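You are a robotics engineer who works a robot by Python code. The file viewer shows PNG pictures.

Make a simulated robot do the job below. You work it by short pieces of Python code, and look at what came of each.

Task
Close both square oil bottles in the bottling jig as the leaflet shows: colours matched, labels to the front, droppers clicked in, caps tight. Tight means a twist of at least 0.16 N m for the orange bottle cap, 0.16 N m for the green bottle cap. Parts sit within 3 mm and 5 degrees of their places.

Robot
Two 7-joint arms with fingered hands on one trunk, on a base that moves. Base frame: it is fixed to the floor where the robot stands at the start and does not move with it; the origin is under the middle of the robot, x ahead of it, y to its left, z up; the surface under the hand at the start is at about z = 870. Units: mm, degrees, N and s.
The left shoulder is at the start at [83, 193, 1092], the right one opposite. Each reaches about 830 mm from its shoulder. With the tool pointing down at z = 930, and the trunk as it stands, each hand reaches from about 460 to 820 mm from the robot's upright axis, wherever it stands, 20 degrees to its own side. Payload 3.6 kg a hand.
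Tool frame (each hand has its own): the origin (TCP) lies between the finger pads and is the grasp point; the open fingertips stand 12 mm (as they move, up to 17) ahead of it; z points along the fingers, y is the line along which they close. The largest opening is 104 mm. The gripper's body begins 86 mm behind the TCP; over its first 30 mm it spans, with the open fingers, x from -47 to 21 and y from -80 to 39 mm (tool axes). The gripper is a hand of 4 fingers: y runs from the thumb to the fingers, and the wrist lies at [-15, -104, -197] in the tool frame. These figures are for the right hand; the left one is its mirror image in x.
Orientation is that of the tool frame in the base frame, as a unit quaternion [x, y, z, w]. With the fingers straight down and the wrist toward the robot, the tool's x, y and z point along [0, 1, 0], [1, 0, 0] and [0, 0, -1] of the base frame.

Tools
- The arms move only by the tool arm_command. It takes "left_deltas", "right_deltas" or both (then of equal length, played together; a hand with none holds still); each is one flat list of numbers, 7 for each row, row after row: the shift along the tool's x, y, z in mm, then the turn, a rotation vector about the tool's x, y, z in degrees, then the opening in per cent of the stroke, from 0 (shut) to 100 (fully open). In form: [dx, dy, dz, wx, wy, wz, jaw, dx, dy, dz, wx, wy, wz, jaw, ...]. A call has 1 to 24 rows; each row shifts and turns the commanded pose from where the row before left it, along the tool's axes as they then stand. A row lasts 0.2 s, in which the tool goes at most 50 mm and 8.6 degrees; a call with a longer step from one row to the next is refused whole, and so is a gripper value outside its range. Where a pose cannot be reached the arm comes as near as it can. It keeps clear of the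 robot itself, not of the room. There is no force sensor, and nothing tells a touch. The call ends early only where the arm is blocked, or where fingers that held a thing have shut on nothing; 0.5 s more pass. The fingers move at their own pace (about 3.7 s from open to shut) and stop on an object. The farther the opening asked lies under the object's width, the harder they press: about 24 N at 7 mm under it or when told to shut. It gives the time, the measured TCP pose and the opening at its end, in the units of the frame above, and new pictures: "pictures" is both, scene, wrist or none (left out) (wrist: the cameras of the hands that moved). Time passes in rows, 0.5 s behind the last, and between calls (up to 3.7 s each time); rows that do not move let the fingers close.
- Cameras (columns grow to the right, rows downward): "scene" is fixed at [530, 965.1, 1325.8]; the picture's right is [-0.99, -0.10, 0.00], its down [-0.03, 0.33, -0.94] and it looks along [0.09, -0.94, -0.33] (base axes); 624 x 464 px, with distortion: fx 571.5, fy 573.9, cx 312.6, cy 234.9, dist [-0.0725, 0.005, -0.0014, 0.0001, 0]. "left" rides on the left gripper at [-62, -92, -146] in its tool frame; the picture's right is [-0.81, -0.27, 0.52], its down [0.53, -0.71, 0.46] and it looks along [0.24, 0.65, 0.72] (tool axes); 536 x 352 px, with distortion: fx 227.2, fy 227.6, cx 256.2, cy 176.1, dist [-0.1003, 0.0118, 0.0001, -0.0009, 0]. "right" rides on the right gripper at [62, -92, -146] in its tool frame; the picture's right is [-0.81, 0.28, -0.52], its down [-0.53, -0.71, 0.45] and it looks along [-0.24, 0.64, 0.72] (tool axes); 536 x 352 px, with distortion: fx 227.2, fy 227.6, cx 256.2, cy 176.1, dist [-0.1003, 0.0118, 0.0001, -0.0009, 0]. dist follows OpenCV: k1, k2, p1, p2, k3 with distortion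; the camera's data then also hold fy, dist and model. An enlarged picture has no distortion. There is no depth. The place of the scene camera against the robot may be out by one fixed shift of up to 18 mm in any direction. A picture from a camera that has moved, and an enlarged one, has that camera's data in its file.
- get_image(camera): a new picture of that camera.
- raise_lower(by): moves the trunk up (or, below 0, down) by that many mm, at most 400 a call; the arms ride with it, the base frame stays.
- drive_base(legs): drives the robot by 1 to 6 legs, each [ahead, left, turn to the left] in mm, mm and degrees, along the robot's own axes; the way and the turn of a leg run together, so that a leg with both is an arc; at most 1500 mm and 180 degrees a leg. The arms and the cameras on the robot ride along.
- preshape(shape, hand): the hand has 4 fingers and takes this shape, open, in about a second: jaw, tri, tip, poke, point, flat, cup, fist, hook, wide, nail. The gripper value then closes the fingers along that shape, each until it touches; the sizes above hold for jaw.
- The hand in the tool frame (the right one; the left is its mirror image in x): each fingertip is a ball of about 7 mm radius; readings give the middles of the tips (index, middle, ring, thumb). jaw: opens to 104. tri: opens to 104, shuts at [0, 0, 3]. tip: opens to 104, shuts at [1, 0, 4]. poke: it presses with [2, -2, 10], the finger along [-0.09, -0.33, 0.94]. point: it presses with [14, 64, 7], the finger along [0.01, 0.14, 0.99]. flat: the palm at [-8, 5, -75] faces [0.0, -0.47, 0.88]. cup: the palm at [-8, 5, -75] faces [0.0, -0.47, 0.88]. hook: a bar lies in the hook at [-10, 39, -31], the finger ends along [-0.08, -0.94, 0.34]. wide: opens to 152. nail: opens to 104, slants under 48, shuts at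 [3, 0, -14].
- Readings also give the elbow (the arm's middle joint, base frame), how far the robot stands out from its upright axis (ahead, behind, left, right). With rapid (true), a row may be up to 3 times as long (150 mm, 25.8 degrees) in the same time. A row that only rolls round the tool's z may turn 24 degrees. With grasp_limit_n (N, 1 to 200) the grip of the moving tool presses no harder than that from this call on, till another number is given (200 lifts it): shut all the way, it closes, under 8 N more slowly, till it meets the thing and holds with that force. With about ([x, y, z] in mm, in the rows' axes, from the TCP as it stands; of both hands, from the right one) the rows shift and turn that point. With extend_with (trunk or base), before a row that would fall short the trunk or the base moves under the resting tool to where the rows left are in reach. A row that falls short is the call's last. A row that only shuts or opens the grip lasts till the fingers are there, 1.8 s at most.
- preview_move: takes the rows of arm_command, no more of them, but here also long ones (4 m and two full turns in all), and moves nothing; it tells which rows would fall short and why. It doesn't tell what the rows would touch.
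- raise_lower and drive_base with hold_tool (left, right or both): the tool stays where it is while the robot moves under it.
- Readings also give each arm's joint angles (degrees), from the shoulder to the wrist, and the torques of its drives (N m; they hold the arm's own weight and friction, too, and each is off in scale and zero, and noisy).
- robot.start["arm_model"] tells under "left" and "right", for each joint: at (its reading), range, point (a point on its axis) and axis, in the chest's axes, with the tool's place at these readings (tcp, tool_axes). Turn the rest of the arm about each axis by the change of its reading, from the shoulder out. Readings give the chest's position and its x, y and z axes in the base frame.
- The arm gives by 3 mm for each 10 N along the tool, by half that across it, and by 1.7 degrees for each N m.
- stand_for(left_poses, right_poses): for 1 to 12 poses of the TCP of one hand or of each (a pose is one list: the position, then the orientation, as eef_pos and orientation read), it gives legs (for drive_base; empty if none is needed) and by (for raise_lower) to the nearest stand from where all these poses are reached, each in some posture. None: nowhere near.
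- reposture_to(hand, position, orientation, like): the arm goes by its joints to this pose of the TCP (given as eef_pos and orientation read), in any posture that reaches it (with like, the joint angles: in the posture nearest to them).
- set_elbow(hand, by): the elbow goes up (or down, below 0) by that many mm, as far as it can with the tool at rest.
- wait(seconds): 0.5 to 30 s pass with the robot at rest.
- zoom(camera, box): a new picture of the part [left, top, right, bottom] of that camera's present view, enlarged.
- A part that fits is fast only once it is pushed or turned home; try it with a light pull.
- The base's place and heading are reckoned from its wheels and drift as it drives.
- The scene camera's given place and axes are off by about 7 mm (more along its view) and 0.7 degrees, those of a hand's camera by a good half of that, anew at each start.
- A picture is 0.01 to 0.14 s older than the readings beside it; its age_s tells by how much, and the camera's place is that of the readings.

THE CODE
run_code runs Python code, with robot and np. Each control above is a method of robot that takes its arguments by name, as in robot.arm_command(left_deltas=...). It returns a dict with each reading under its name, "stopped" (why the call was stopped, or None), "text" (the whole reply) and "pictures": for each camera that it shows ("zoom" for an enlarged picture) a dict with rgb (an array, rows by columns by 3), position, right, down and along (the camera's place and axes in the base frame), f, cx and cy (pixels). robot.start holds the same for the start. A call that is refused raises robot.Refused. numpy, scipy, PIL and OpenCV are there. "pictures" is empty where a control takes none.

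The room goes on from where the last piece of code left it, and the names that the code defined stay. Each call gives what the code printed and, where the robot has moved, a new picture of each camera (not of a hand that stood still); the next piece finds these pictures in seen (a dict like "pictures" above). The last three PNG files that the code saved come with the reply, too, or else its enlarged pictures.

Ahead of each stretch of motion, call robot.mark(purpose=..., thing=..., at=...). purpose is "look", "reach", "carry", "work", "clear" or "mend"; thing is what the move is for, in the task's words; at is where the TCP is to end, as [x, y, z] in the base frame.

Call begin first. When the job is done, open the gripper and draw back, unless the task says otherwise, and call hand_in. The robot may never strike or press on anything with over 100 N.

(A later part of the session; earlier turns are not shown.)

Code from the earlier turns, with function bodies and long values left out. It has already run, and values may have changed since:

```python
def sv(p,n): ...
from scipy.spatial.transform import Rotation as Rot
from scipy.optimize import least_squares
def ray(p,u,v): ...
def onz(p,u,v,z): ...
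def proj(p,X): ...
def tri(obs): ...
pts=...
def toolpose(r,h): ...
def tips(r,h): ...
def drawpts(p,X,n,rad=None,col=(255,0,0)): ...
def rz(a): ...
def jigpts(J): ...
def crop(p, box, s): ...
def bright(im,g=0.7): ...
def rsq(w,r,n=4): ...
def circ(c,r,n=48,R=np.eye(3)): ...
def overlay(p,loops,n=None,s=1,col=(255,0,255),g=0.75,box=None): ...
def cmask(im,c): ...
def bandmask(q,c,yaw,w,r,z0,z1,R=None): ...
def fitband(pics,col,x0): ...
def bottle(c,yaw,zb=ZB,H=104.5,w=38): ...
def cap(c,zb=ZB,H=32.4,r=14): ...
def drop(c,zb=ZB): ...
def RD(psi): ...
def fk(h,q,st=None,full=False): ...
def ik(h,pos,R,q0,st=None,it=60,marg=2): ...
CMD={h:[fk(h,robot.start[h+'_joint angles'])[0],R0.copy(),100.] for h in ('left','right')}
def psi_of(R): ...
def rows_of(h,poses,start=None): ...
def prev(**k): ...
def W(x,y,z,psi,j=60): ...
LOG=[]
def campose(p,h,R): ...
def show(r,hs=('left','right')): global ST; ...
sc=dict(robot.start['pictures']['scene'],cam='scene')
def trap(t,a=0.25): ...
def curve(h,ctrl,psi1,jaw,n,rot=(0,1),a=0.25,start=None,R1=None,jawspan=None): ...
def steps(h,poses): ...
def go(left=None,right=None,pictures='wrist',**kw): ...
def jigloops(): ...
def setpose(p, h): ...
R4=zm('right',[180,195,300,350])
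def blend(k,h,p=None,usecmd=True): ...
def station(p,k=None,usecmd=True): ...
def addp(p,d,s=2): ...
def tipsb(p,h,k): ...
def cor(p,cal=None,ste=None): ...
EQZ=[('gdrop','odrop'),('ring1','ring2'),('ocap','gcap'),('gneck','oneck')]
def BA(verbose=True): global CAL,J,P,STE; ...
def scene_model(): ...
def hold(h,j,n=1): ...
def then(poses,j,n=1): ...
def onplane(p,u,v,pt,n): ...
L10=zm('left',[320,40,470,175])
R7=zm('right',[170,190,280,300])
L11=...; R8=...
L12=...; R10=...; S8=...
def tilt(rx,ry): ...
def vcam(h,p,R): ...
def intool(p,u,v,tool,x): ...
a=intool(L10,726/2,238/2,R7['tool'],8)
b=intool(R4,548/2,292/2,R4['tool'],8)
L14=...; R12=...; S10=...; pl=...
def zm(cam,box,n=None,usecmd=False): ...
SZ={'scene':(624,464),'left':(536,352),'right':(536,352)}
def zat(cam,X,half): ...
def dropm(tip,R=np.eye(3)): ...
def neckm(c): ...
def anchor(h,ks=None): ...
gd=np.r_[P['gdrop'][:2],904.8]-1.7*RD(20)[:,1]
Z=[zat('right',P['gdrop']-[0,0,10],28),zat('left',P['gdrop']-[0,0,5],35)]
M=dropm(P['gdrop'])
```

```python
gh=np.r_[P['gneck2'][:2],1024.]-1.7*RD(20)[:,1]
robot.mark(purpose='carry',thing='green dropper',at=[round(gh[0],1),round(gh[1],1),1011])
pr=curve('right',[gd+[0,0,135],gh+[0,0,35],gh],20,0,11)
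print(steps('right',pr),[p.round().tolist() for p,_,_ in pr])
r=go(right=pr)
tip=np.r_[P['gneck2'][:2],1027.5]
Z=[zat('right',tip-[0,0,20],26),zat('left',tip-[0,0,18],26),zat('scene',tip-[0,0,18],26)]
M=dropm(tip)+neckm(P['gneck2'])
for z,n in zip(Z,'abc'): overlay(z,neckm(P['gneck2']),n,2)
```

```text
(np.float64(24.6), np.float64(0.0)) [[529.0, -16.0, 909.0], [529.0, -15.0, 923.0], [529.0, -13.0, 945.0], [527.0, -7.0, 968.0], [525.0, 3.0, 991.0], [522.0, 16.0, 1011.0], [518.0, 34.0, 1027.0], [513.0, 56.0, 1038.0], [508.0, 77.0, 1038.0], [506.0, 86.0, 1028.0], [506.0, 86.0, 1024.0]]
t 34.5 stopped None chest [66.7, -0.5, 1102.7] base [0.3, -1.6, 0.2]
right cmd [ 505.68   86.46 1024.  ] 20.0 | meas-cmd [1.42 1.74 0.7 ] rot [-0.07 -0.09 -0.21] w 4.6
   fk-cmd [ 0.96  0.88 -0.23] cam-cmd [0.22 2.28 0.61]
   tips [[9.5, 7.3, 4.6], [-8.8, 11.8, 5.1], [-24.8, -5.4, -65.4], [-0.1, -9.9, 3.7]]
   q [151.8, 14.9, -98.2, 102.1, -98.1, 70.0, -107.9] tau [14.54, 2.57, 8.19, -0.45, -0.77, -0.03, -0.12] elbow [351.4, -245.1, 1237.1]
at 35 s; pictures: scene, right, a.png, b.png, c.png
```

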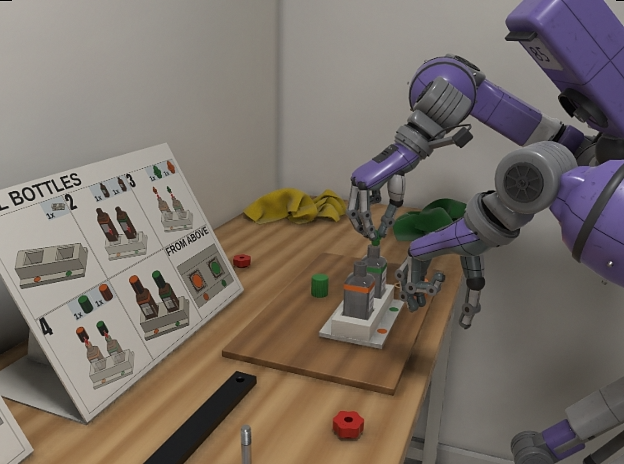

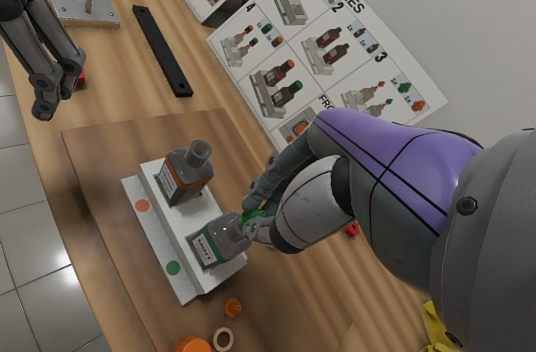

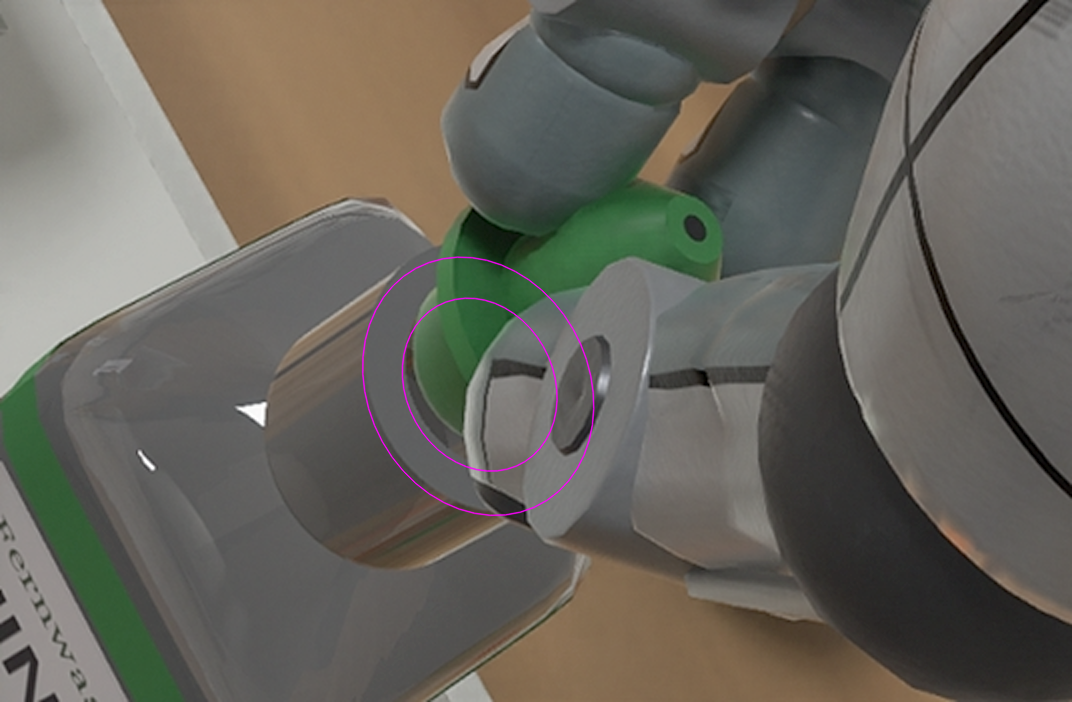

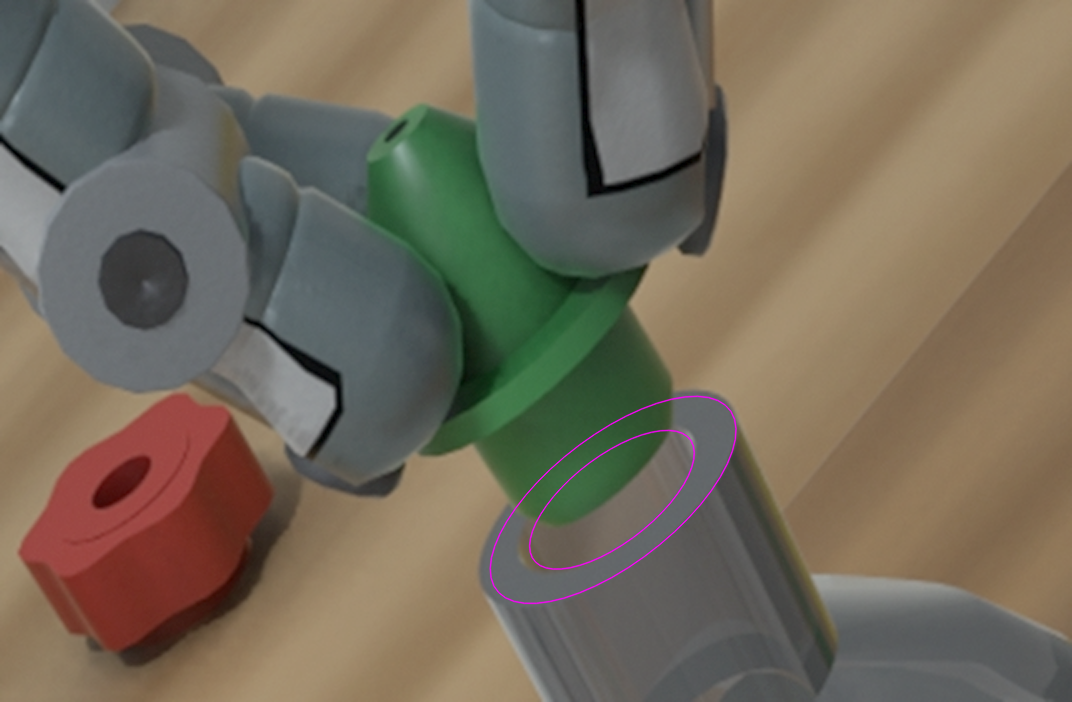

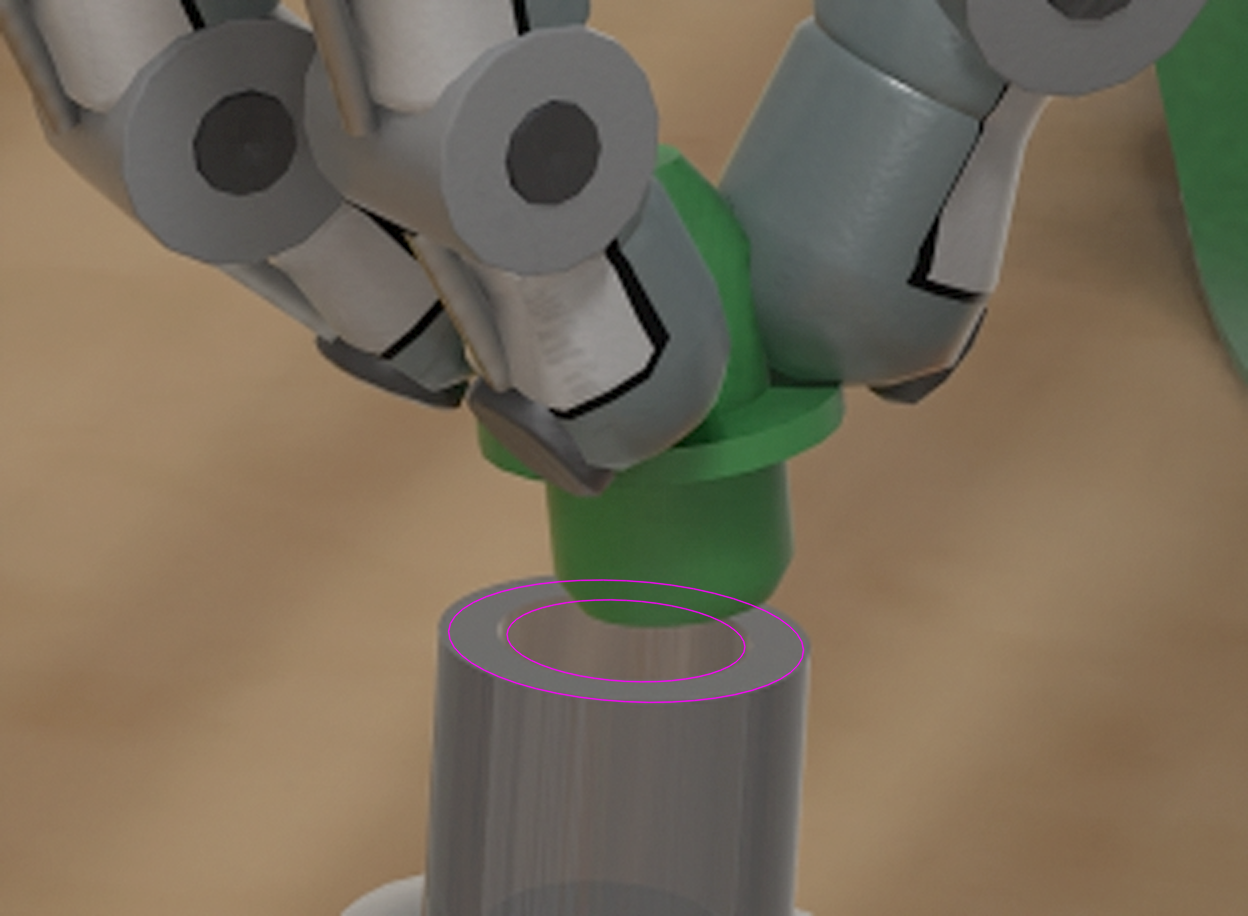

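```python
from scipy.spatial import ConvexHull
from scipy.ndimage import map_coordinates, gaussian_filter
def sdist(uv,q):
    eq=ConvexHull(uv).equations; d=q@eq[:,:2].T+eq[:,2]; i=d.argmax(1); return d.max(1),eq[i,:2]
DP0=dict(H=14.2,rf=10.2,tf=2.0,rp=6.6,zc=8.7,rb=5.4,zb=11.0,rn=10.2,ri=6.8)
def dparts(c,R,D):
    C=lambda z,r:circ(c+R@[0,0,z],r,72,R)
    ft,fl=C(0,D['rf']),C(-D['tf'],D['rf'])
    return dict(tip=(c+R@[0,0,D['H']])[None],ft=ft,fl=fl,fh=np.r_[ft,fl],plug=np.r_[C(-D['tf'],D['rp']),C(-D['zc'],D['rp']),C(-D['zb'],D['rb'])])
def snap(p,q,n,w=2.5):
    im=gaussian_filter(p['rgb'].astype(float),(0.8,0.8,0)); ts=np.linspace(-w,w,41); out=[]
    for a,b in zip(q,n):
        t=np.array([-b[1],b[0]]); g=0
        f=lambda X:np.stack([map_coordinates(im[...,c],[X[:,1],X[:,0]],order=1) for c in range(3)],1)
        for k in (-1.5,0,1.5):
            X=a+k*t+ts[:,None]*b; g=g+f(X+.5*b)-f(X-.5*b)
        g=np.linalg.norm(g,axis=1); i=g.argmax()
        out.append(a+ts[i]*b if 0<i<40 and g[i]>6 else a)
    return np.array(out)
def fitdrop(Z,picks,c0,neck,s=2,shape=True,D0=None,parts=dparts):
    D0=D0 or DP0; Q=[cor(z) for z in Z]; K=list(D0)
    pk=[{k:(np.array(v,float).reshape(-1,2)+.5)/s-.5 for k,v in d.items()} for d in picks]
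    def model(x):
        D=dict(zip(K,np.array(list(D0.values()))+x[5:5+len(K)])); R=tilt(x[3],x[4]); m=parts(x[:3],R,D)
        m['no']=circ(neck,D['rn'],72); m['ni']=circ(neck,D['ri'],72); m['nh']=np.r_[m['no'],m['no']-[0,0,18]]; return m,D,R
    def res(x,nrm=None):
        m,D,R=model(x); r=[]
        for i,(q,d) in enumerate(zip(Q,pk)):
            sc_=q['f']/((neck-q['position'])@q['along']); off=x[5+len(K)+2*i:][:2]
            for k,v in d.items():
                uv=proj(q,m[k])+off*sc_
                if k=='tip': r+=list((uv[0]-v[0])/sc_/0.08)
                else:
                    e,n=sdist(uv,v); r+=list(e/sc_/0.12)
                    if nrm is not None: nrm[(i,k)]=n
            r+=list(off/0.5)
        r+=list(x[5:5+len(K)]/(0.5 if shape else 0.03))
        return np.array(r)
    x=np.r_[c0,0,0,np.zeros(len(K)+2*len(Z))]
    for it in range(2):
        S=least_squares(res,x,loss='soft_l1',diff_step=None,x_scale=1.0); x=S.x
        if it==0:
            nrm={};res(x,nrm)
            for (i,k),n in nrm.items(): pk[i][k]=snap(Z[i],pk[i][k],n)
    m,D,R=model(x); sd=np.sqrt(np.diag(np.linalg.inv(S.jac.T@S.jac)))
    print('cost',round(S.cost,1),len(S.fun),'c-neck',x[:3]-neck,'tilt',x[3:5],'sd',sd[:5],'off',x[5+len(K):]);print({k:round(float(v),2) for k,v in D.items()})
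    return x[:3],R,D,m
picks=[dict(tip=(695,228),fh=[(437,290),(441,250),(456,220),(445,335),(460,370)],plug=[(413,350),(420,315),(425,395),(445,420)],no=[(363,365),(372,415),(400,462),(445,500),(380,298)],ni=[(403,370),(420,428),(455,462)],nh=[(310,335),(350,305),(450,552),(480,535)]),
dict(tip=(397,132),fh=[(425,454),(450,452),(638,290),(646,268)],fl=[(500,428),(560,385),(610,330)],ft=[(490,400),(550,352),(600,300)],plug=[(490,462),(515,498),(555,525),(600,510),(650,462),(671,420),(672,385),(650,340)],no=[(480,570),(560,602),(640,555),(700,495),(738,425),(715,395),(690,391),(500,520)],nh=[(510,637),(540,690),(770,490),(810,580)]),
dict(fh=[(479,435),(490,463),(520,476),(843,400),(843,420)],fl=[(650,486),(720,478),(790,457),(830,435)],ft=[(680,450),(750,438),(810,415)],plug=[(548,500),(553,560),(575,603),(610,622),(665,627),(730,617),(770,595),(793,545),(788,480)],no=[(439,630),(480,592),(540,577),(811,645),(780,610),(640,703),(520,682),(750,692)],nh=[(432,740),(425,860),(804,760),(797,880)])]
c,Rd,DP,m=fitdrop(Z,picks,tip-[0,0,14],P['gneck2'])
print('axis',Rd[:,2],'bottom-neck',c-Rd[:,2]*DP['zb']-P['gneck2'])
for z,n in zip(Z,'abc'): overlay(z,[m['tip'],m['ft'],m['fl'],m['plug'][72:144],m['plug'][144:],m['no']],n,1.5)
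```

```text
cost 26.6 103 c-neck [-1.07  1.22 15.06] tilt [1.31 8.64] sd [0.06 0.09 0.11 0.36 0.29] off [ 0.64 -0.7  -0.32 -0.12 -0.12 -0.17]
{'H': 14.2, 'rf': 10.2, 'tf': 1.99, 'rp': 6.72, 'zc': 9.83, 'rb': 5.57, 'zb': 11.9, 'rn': 10.46, 'ri': 7.61}
axis [ 0.15 -0.02  0.99] bottom-neck [-2.86  1.5   3.3 ]
at 35 s; pictures: a.png, b.png, c.png
```

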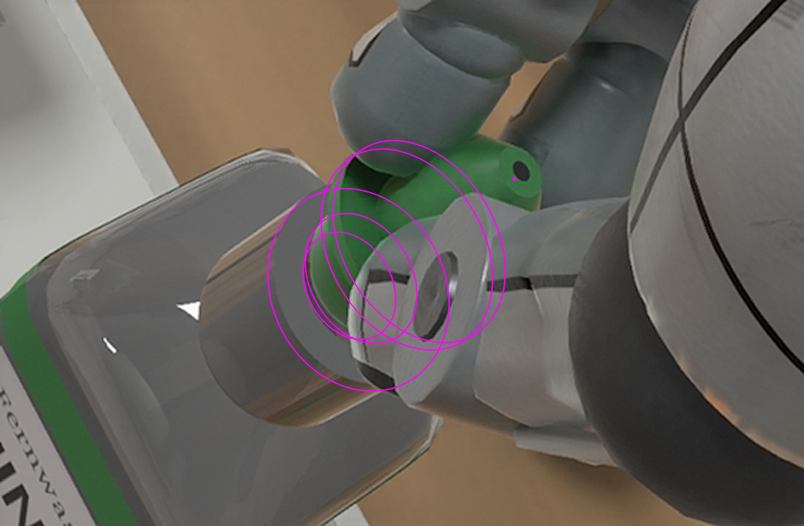

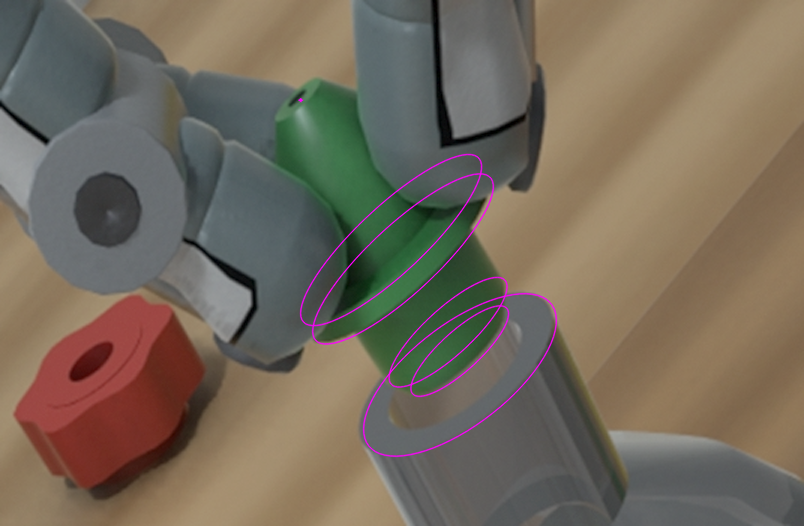

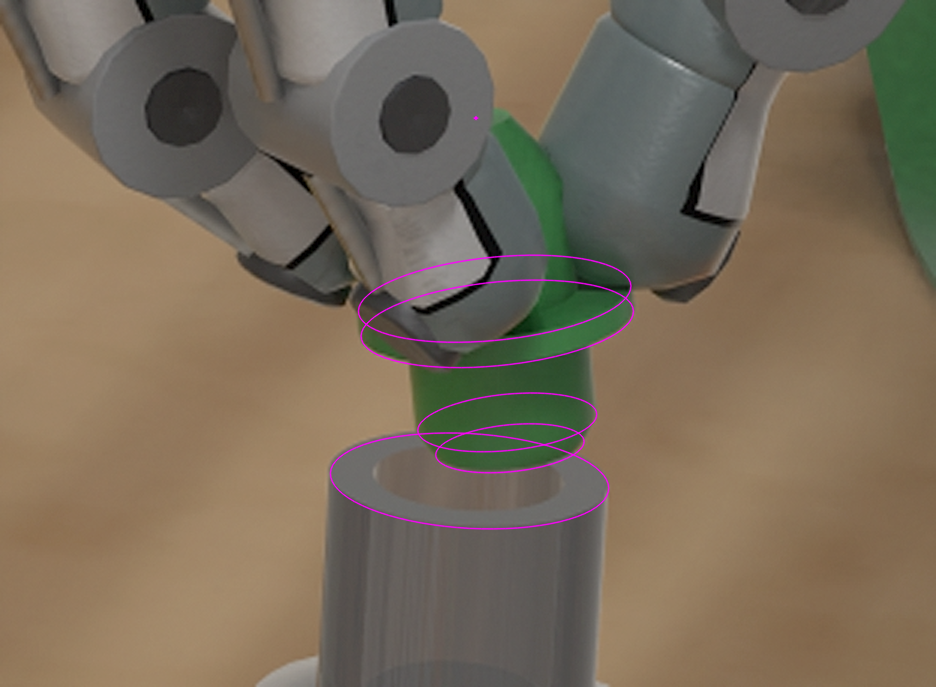

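```python
def place_pose(h,c,Rd,target):
    p,R,j=CMD[h]; return np.array(target)+Rd.T@(p-c), Rd.T@R
def interp(h,p1,R1,j,n,start=None):
    p0,Rs,_=start or CMD[h]; w=Rot.from_matrix(R1@Rs.T).as_rotvec()
    return [(p0+(p1-p0)*u,Rot.from_rotvec(w*u).as_matrix()@Rs,j) for u in [float(trap(i/n)) for i in range(1,n+1)]]
p1,R1_=place_pose('right',c,Rd,P['gneck2']+[0,0,13.4])
print(p1)
r=go(right=interp('right',p1,R1_,0,3))
tip=P['gneck2']+[0,0,27.6]
Z=[zat('right',tip-[0,0,20],26),zat('left',tip-[0,0,18],26),zat('scene',tip-[0,0,18],26)]
def dm(c,R=np.eye(3)):
    m=dparts(c,R,DP); return [m['tip'],m['ft'],m['fl'],m['plug'][72:144],m['plug'][144:]]
for z,n in zip(Z,'abc'): overlay(z,dm(P['gneck2']+[0,0,13.4])+[circ(P['gneck2'],10.45)],n,2)
```

```text
[ 505.14   85.48 1022.18]
t 35.5 stopped None chest [66.9, -0.7, 1102.9] base [0.3, -1.6, 0.2]
right cmd [ 505.14   85.48 1022.18] 20.3 | meas-cmd [-0.84  0.52  1.82] rot [ 0.07 -0.14 -0.15] w 4.6
   fk-cmd [ 0.33 -0.55  0.76] cam-cmd [-1.17  0.92  2.29]
   tips [[9.5, 7.3, 4.6], [-7.9, 8.4, 2.7], [-24.8, -5.4, -65.4], [0.1, -10.8, 2.7]]
   q [152.9, 14.9, -99.4, 109.0, -108.5, 71.8, -100.3] tau [14.26, 2.54, 7.78, -0.76, -0.81, 0.11, -0.11] elbow [355.2, -244.5, 1241.2]
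at 36 s; pictures: scene, right, a.png, b.png, c.png
```

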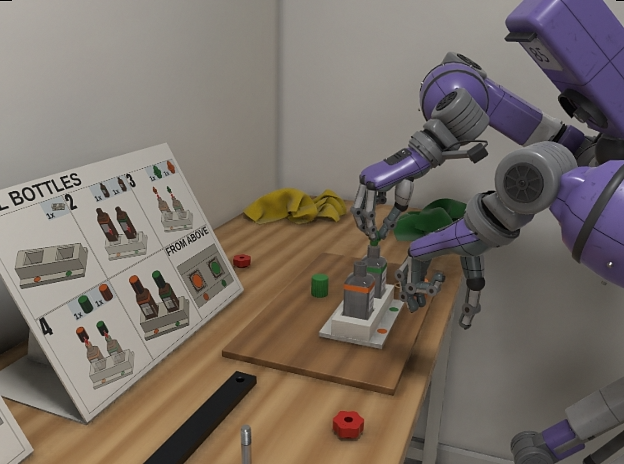

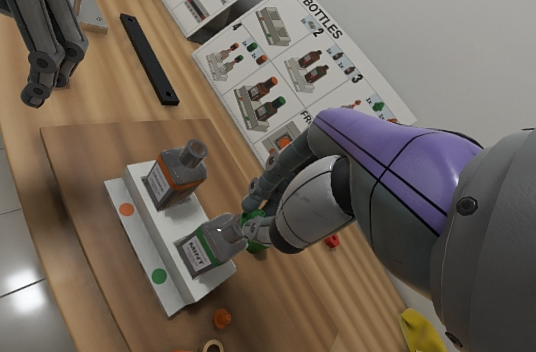

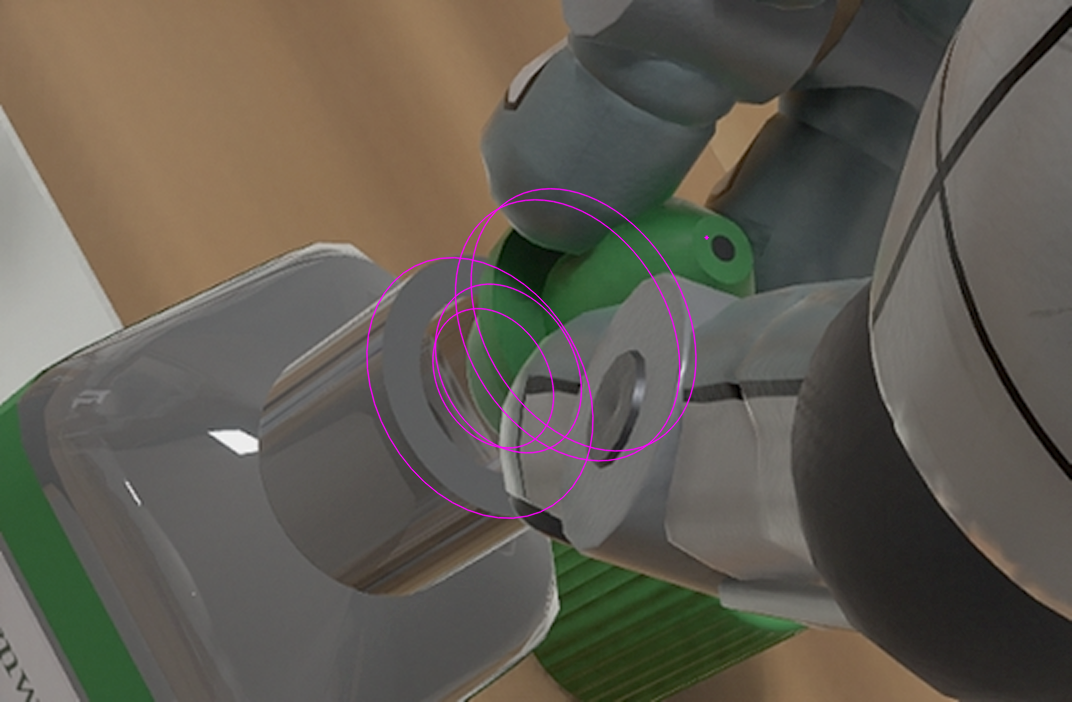

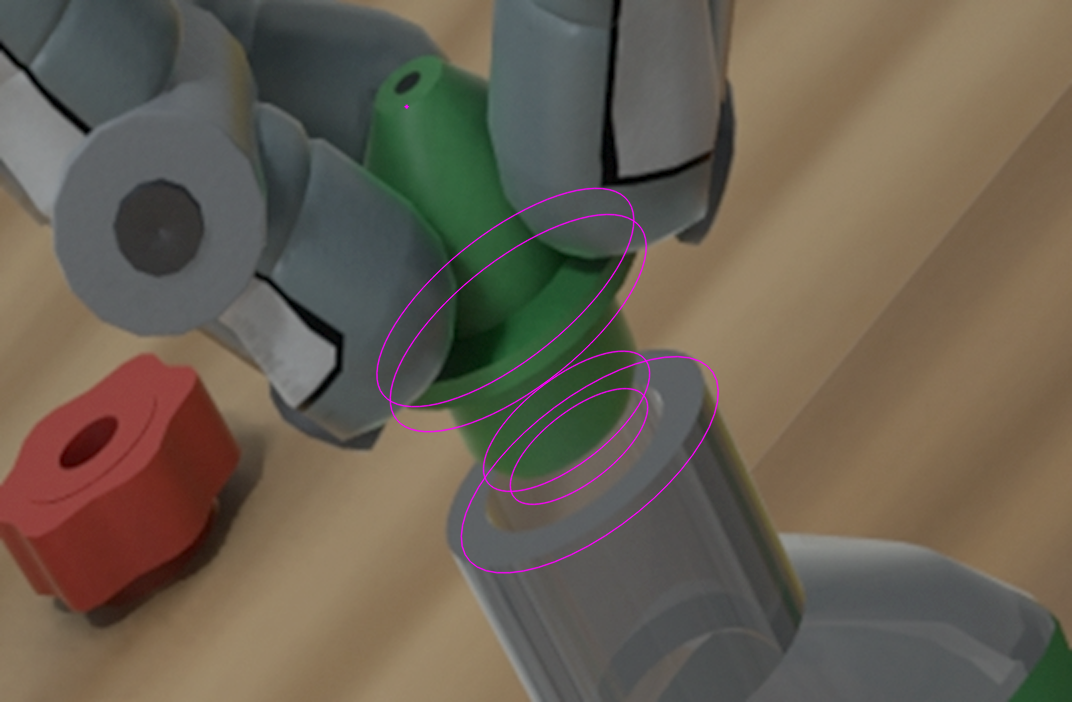

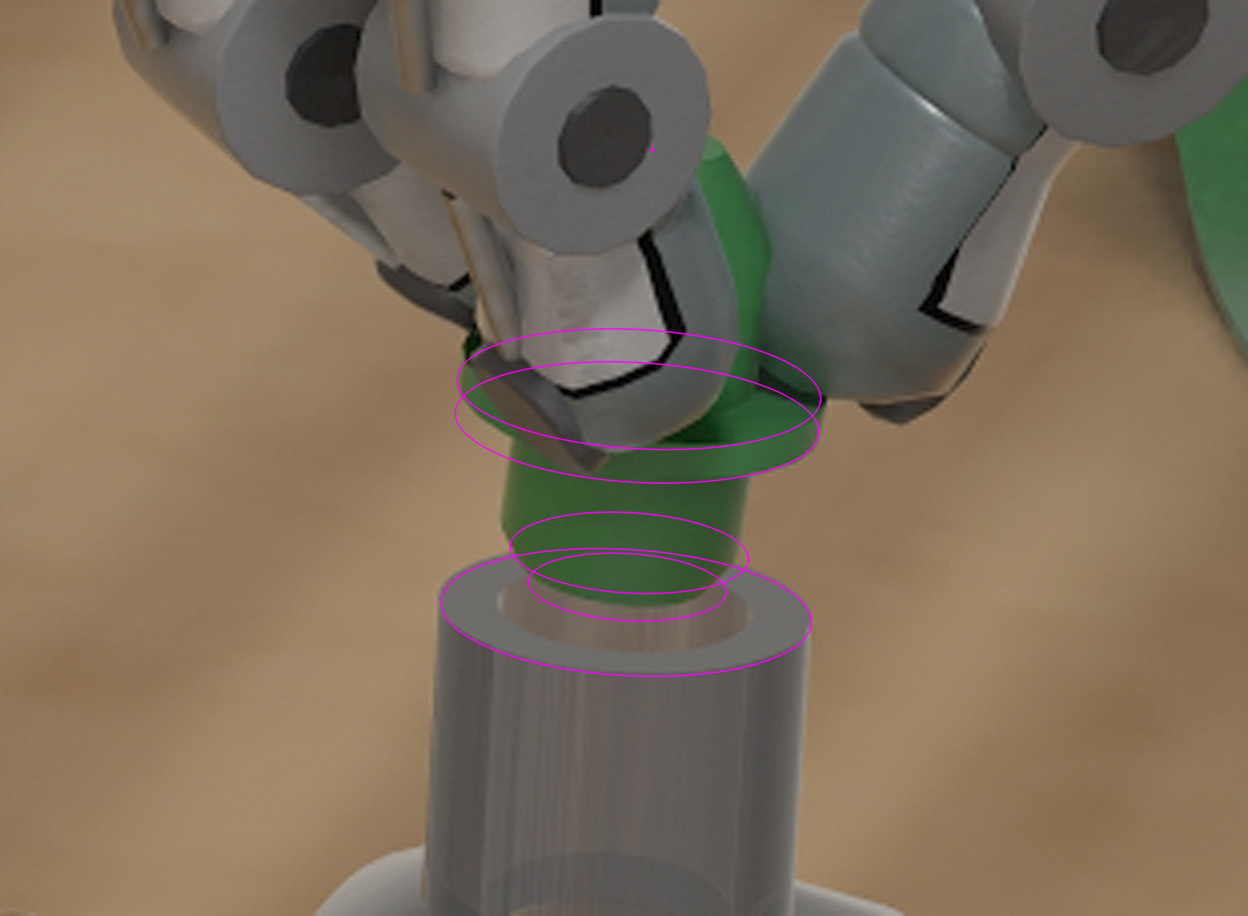

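```python
picks=[dict(tip=(722,247),fh=[(478,300),(483,265),(498,232),(485,355),(500,385)],plug=[(467,350),(470,380),(490,418)],no=[(383,350),(390,410),(420,465),(470,503),(405,287),(450,260)],nh=[(330,330),(370,298),(470,548),(500,528)]),
dict(tip=(408,82),fh=[(420,409),(635,258),(625,285)],fl=[(480,405),(540,375),(590,332)],ft=[(470,379),(530,352),(580,310)],plug=[(465,432),(480,457),(520,480),(570,466),(620,420),(637,380),(635,345),(622,315)],no=[(447,525),(490,565),(560,552),(630,503),(690,435),(702,385),(665,350),(460,487)],nh=[(480,605),(515,670),(740,455),(785,560)]),
dict(fh=[(464,350),(463,385),(490,422),(827,405),(822,432)],fl=[(640,476),(720,478),(790,463)],ft=[(660,443),(730,446),(790,430)],plug=[(508,470),(502,515),(515,555),(570,593),(640,607),(700,597),(730,570),(743,520),(747,490)],no=[(440,600),(480,562),(811,620),(780,582),(640,676),(520,655),(750,667)],nh=[(432,740),(425,860),(804,760),(797,880)])]
c,Rd,DP,m=fitdrop(Z,picks,tip-[0,0,14],P['gneck2'],D0=DP)
print('axis',Rd[:,2],'bottom-neck',c-Rd[:,2]*DP['zb']-P['gneck2'])
print('in tool',CMD['right'][1].T@Rd[:,2],CMD['right'][1].T@(c-CMD['right'][0]))
```

```text
cost 44.8 97 c-neck [-0.29 -1.08 13.67] tilt [-2.49 -5.06] sd [0.06 0.1  0.12 0.35 0.29] off [ 1.17 -0.27 -1.1  -0.43 -0.03 -0.14]
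{'H': 14.6, 'rf': 10.22, 'tf': 1.8, 'rp': 6.7, 'zc': 9.93, 'rb': 5.3, 'zb': 11.89, 'rn': 10.5, 'ri': 7.61}
axis [-0.09  0.04  1.  ] bottom-neck [ 0.76 -1.59  1.83]
in tool [-0.    0.07 -1.  ] [ 0.58  0.51 10.45]
at 36 s; pictures: none, as the robot has not moved
```

```python
p1,R1_=place_pose('right',c,Rd,P['gneck2']+[0,-0.2,13.0])
print(p1)
r=go(right=interp('right',p1,R1_,0,3)+[(p1-[0,0,d],R1_,0) for d in (1,3,5,6)])
tip=P['gneck2']+[0,0,22]
Z=[zat('right',tip-[0,0,20],26),zat('left',tip-[0,0,18],26),zat('scene',tip-[0,0,18],26)]
for z,n in zip(Z,'abc'): overlay(z,dm(P['gneck2']+[0,0,7])[:3]+[circ(P['gneck2'],10.45)],n,1.5)
```

```text
[ 506.35   85.91 1021.6 ]
t 37.2 stopped None chest [66.8, -0.7, 1102.9] base [0.3, -1.6, 0.2]
right cmd [ 506.35   85.91 1015.6 ] 19.9 | meas-cmd [-1.05  0.79 -0.3 ] rot [-0.04 -0.   -0.24] w 4.4
   fk-cmd [-0.39 -0.37  0.22] cam-cmd [0.78 0.18 2.01]
   tips [[9.5, 7.3, 4.6], [-8.2, 9.0, 3.0], [-24.8, -5.4, -65.4], [1.0, -9.8, 2.7]]
   q [150.5, 16.3, -98.2, 106.7, -104.7, 69.8, -103.0] tau [14.44, 2.06, 8.1, -0.58, -0.74, 0.13, -0.08] elbow [356.8, -249.7, 1230.2]
at 37 s; pictures: scene, right, a.png, b.png, c.png
```

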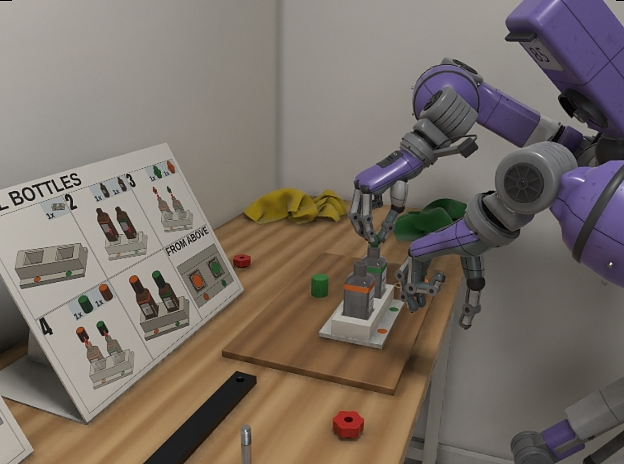

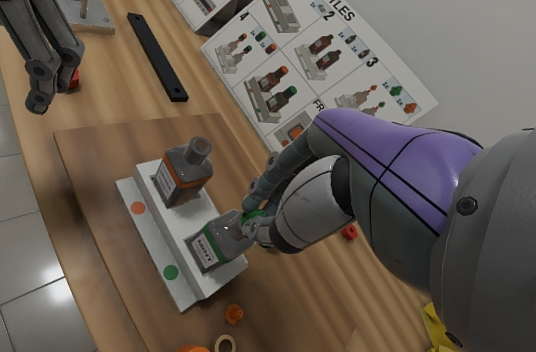

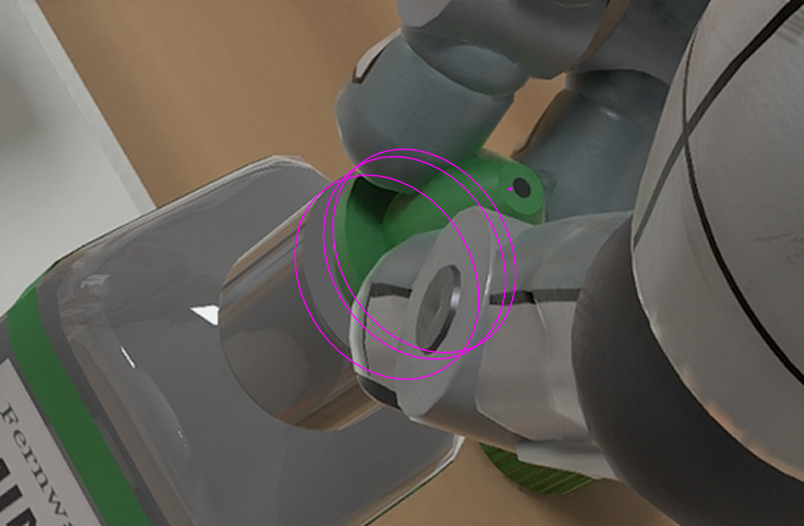

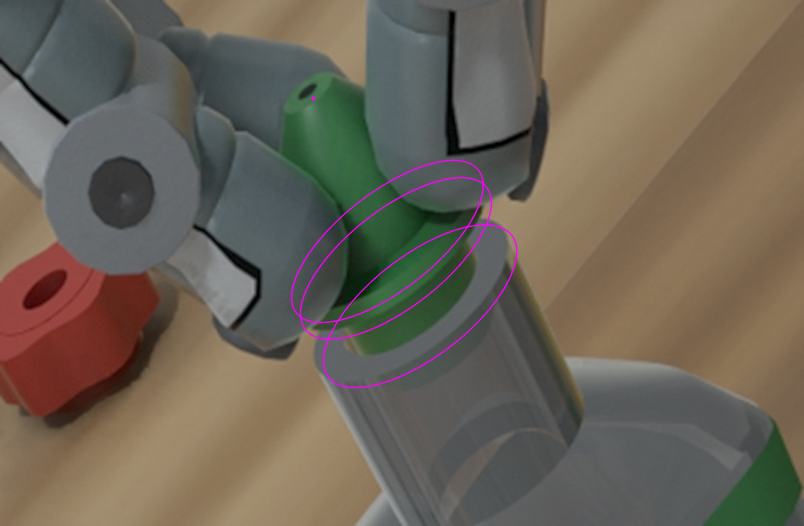

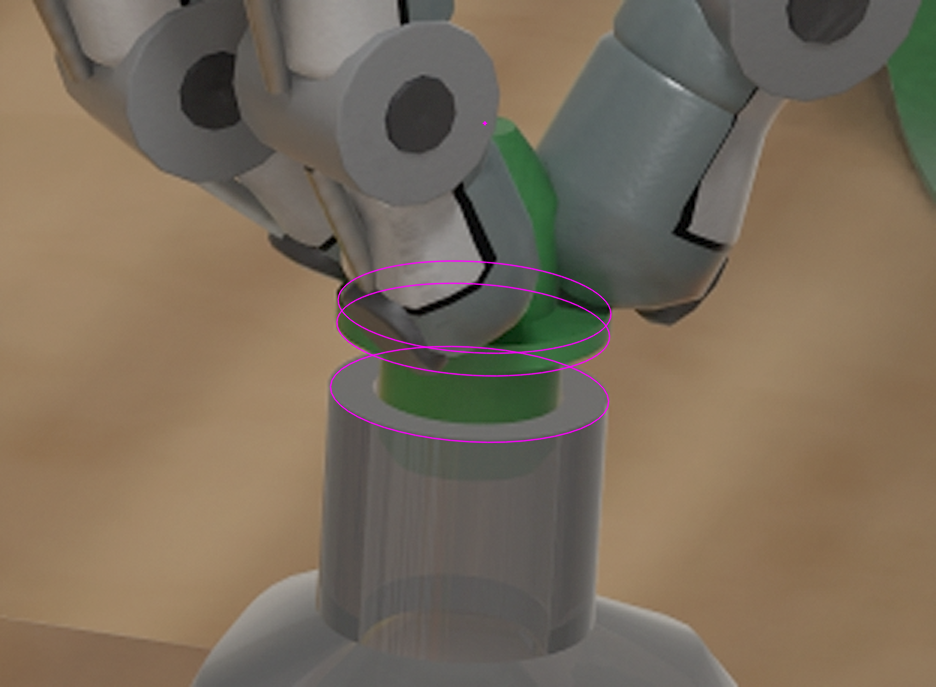

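```python
pin=CMD['right'][0].copy()
robot.mark(purpose='work',thing='green dropper',at=(pin-[0,0,5.3]).round(1).tolist())
r=go(right=[(pin-[0,0,d],R1_,0) for d in (2,4.5,7,9.5,11.5)],grasp_limit_n=24)
Z=[zat('left',tip-[0,0,18],26),zat('scene',tip-[0,0,18],26)]
for z,n in zip(Z,'abc'): overlay(z,[],n,1.5)
```

```text
t 38.7 stopped None chest [65.1, -0.1, 1103.1] base [0.2, -1.6, 0.2]
right cmd [ 506.35   85.91 1004.1 ] 19.9 | meas-cmd [-2.45  0.29  4.3 ] rot [ 0.16 -0.3   0.02] w 1.8
   fk-cmd [-2.69  0.95  4.89] cam-cmd [-1.89  1.61  5.82]
   tips [[9.2, -0.5, 2.5], [-11.3, -0.2, -1.3], [-24.8, -5.4, -65.4], [-0.8, -0.2, -0.3]]
   q [149.8, 16.3, -98.7, 107.5, -106.1, 69.4, -101.9] tau [11.23, 2.43, 4.3, -1.6, -1.23, 0.49, -0.2] elbow [361.4, -255.2, 1227.9]
at 39 s; pictures: scene, right, a.png, b.png
```

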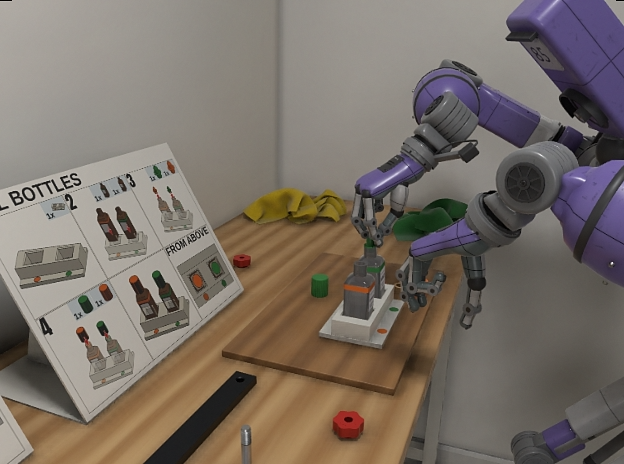

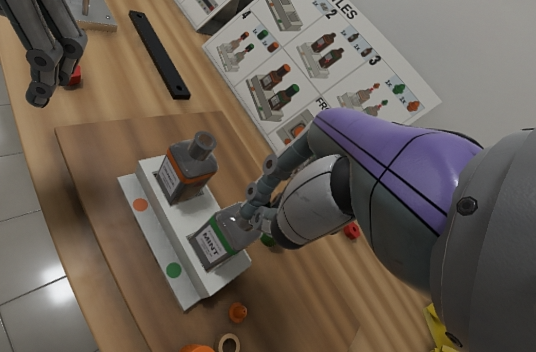

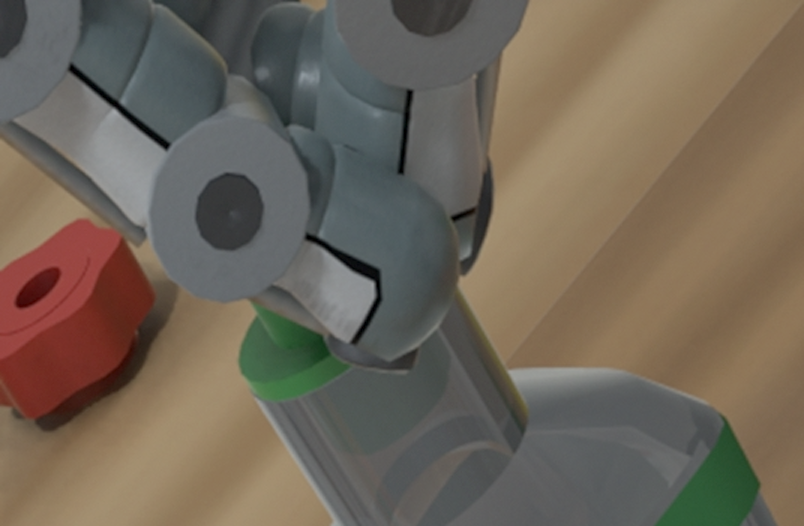

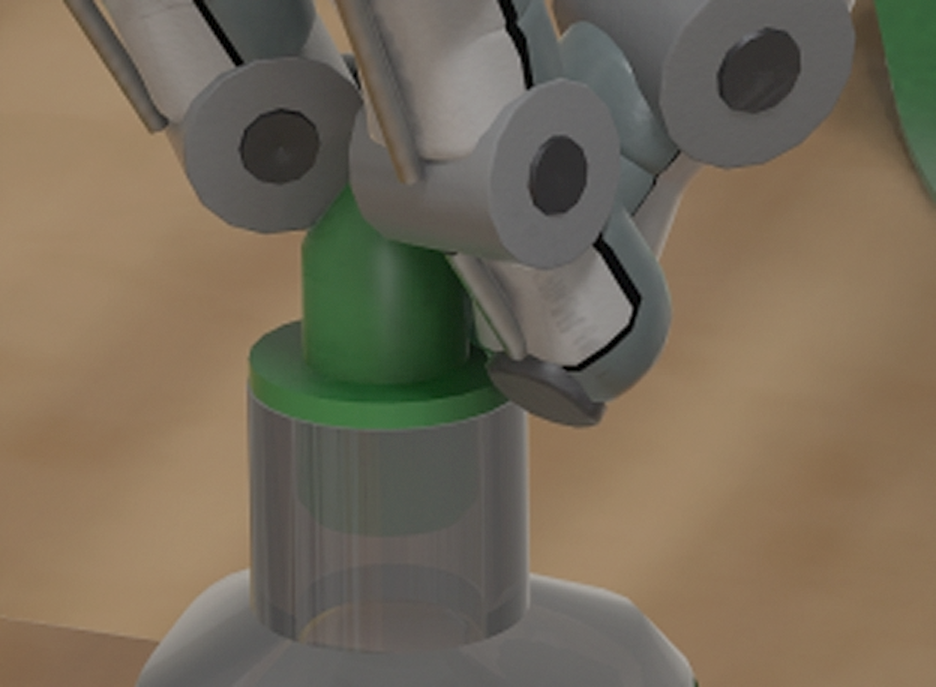

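```python
S11=zm('scene',[310,225,420,355]);R13=zm('right',[105,110,290,320]);L15=zm('left',[225,15,355,180])
M=jigloops()+[circ(P['gneck2'],10.45),circ(P['oneck2'],10.45)]
overlay(S11,M,'a',2);overlay(R13,M,'b',2);overlay(L15,M,'c',2);
```

```text
at 39 s; pictures: a.png, b.png, c.png
```

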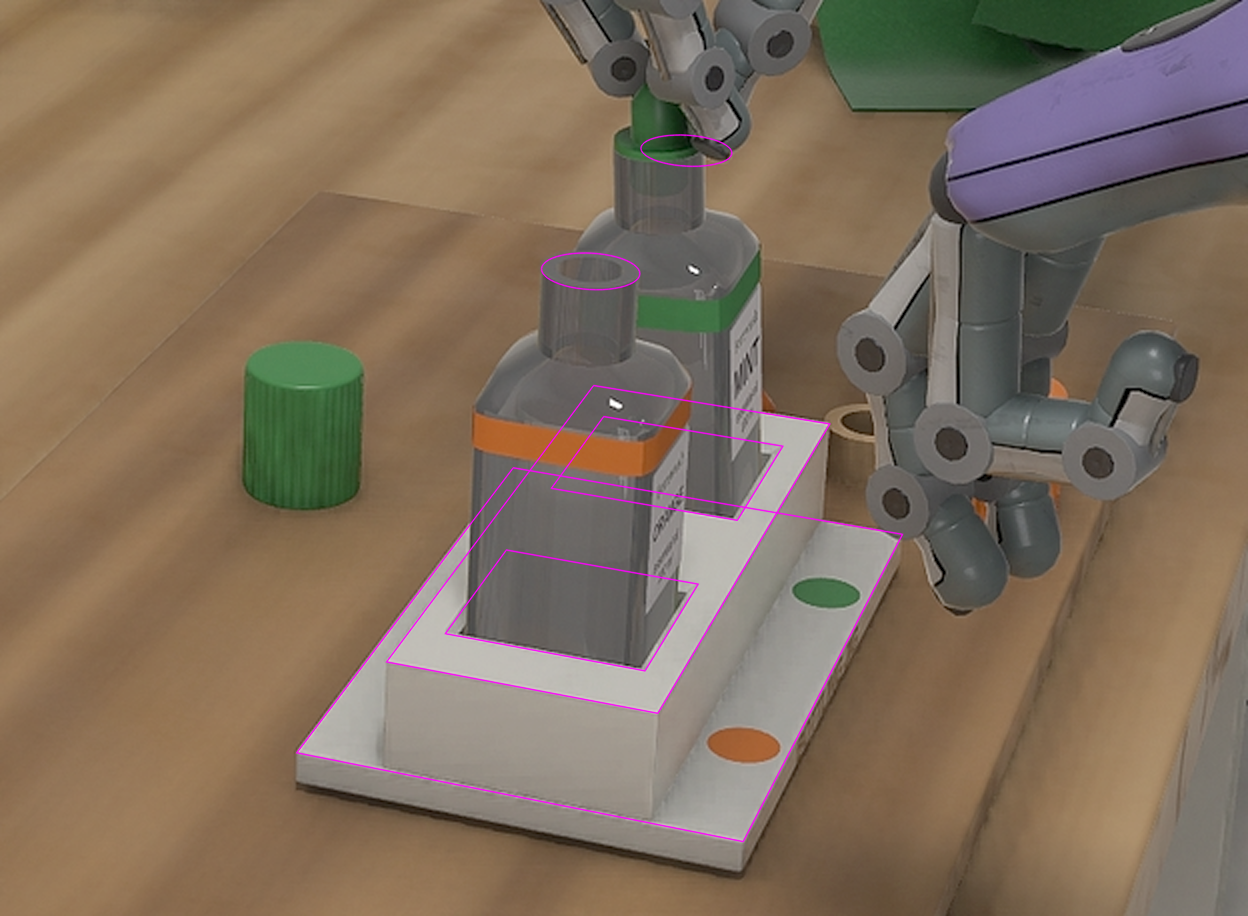

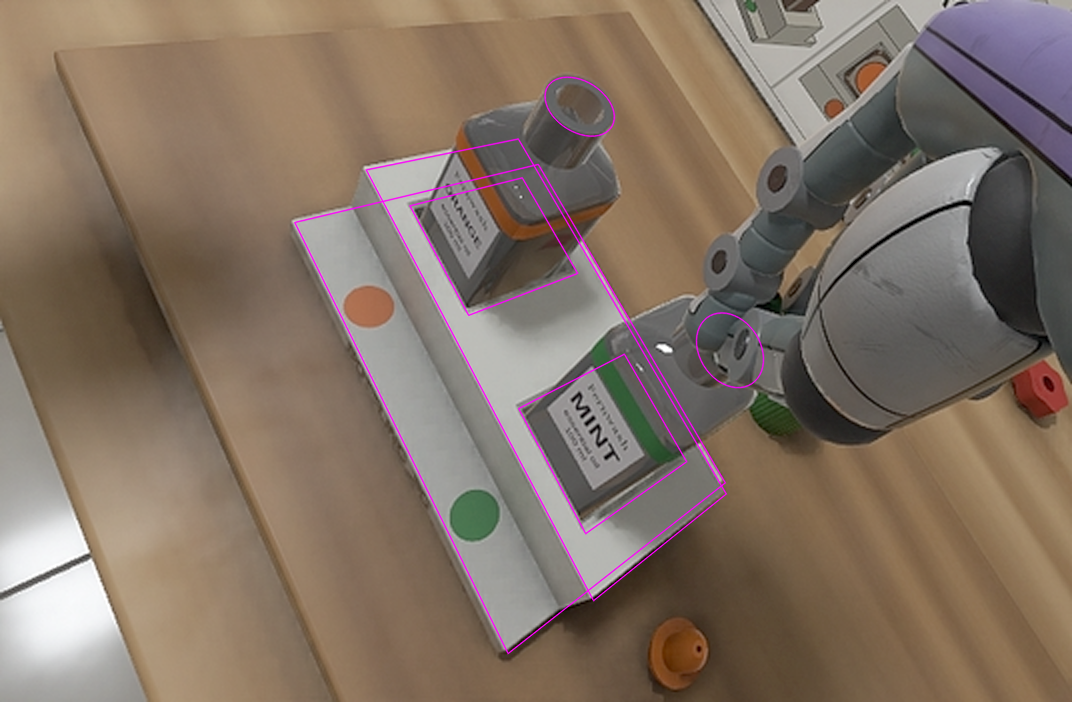

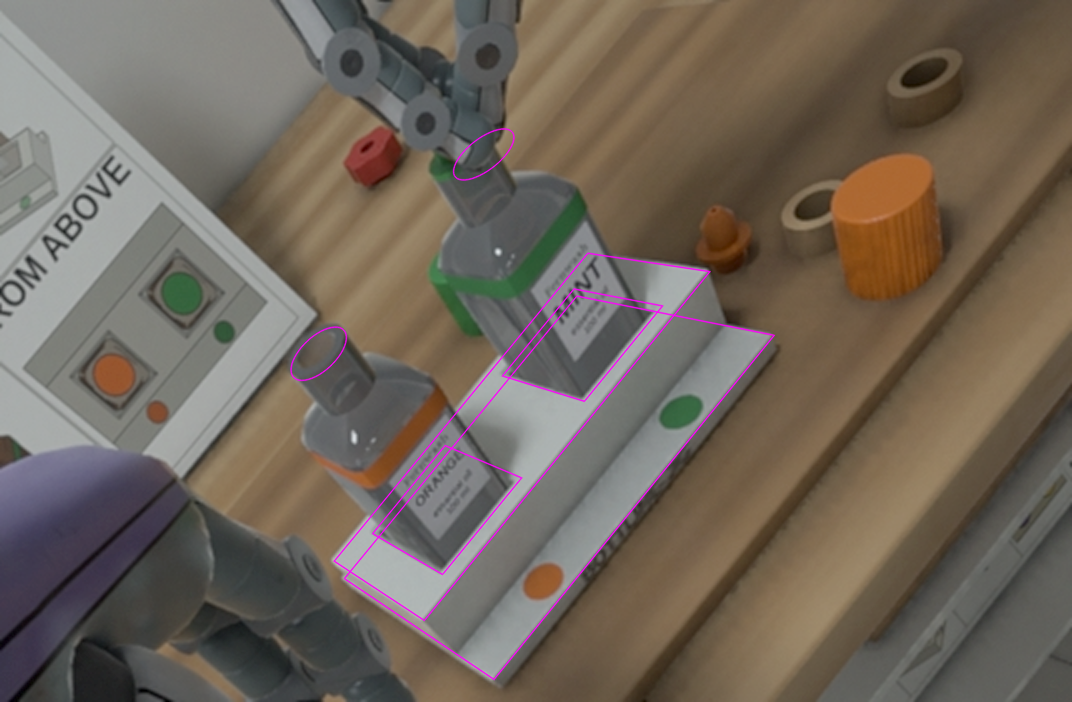

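```python
yt=RD(20)[:,1]; p0=CMD['right'][0].copy()
robot.mark(purpose='mend',thing='green dropper',at=(p0-9*yt+[0,0,25]).round(1).tolist())
pr=[(p0-b*yt+[0,0,u],R1_,j) for b,u,j in ((3,4,0),(6.5,8,0),(9,13,0),(9,20,0),(7,25,20),(2,25,20))]
r=go(right=pr,grasp_limit_n=10)
Z=[zat('left',tip-[0,0,12],30),zat('scene',tip-[0,0,12],30),zat('right',tip-[0,0,12],30)]
for z,n in zip(Z,'abc'): overlay(z,dm(P['gneck2']+[0,0,1.9])[:2],n,1.5)
```

```text
t 40.4 stopped None chest [66.6, -0.1, 1102.4] base [0.3, -1.6, 0.2]
right cmd [ 504.47   85.22 1029.1 ] 19.9 | meas-cmd [ 0.63  1.58 -0.6 ] rot [ 0.11  0.02 -0.14] w 18.9
   fk-cmd [0.05 0.29 0.03] cam-cmd [-1.16  1.45  1.09]
   tips [[9.2, 17.8, 4.6], [-8.7, 17.3, 4.2], [-24.8, -7.5, -55.9], [0.1, -18.0, 3.1]]
   q [151.4, 16.5, -96.8, 106.0, -103.0, 70.9, -104.3] tau [14.01, 2.27, 8.23, 0.0, -0.87, -0.03, -0.04] elbow [357.7, -252.1, 1235.7]
at 40 s; pictures: scene, right, a.png, b.png, c.png
```

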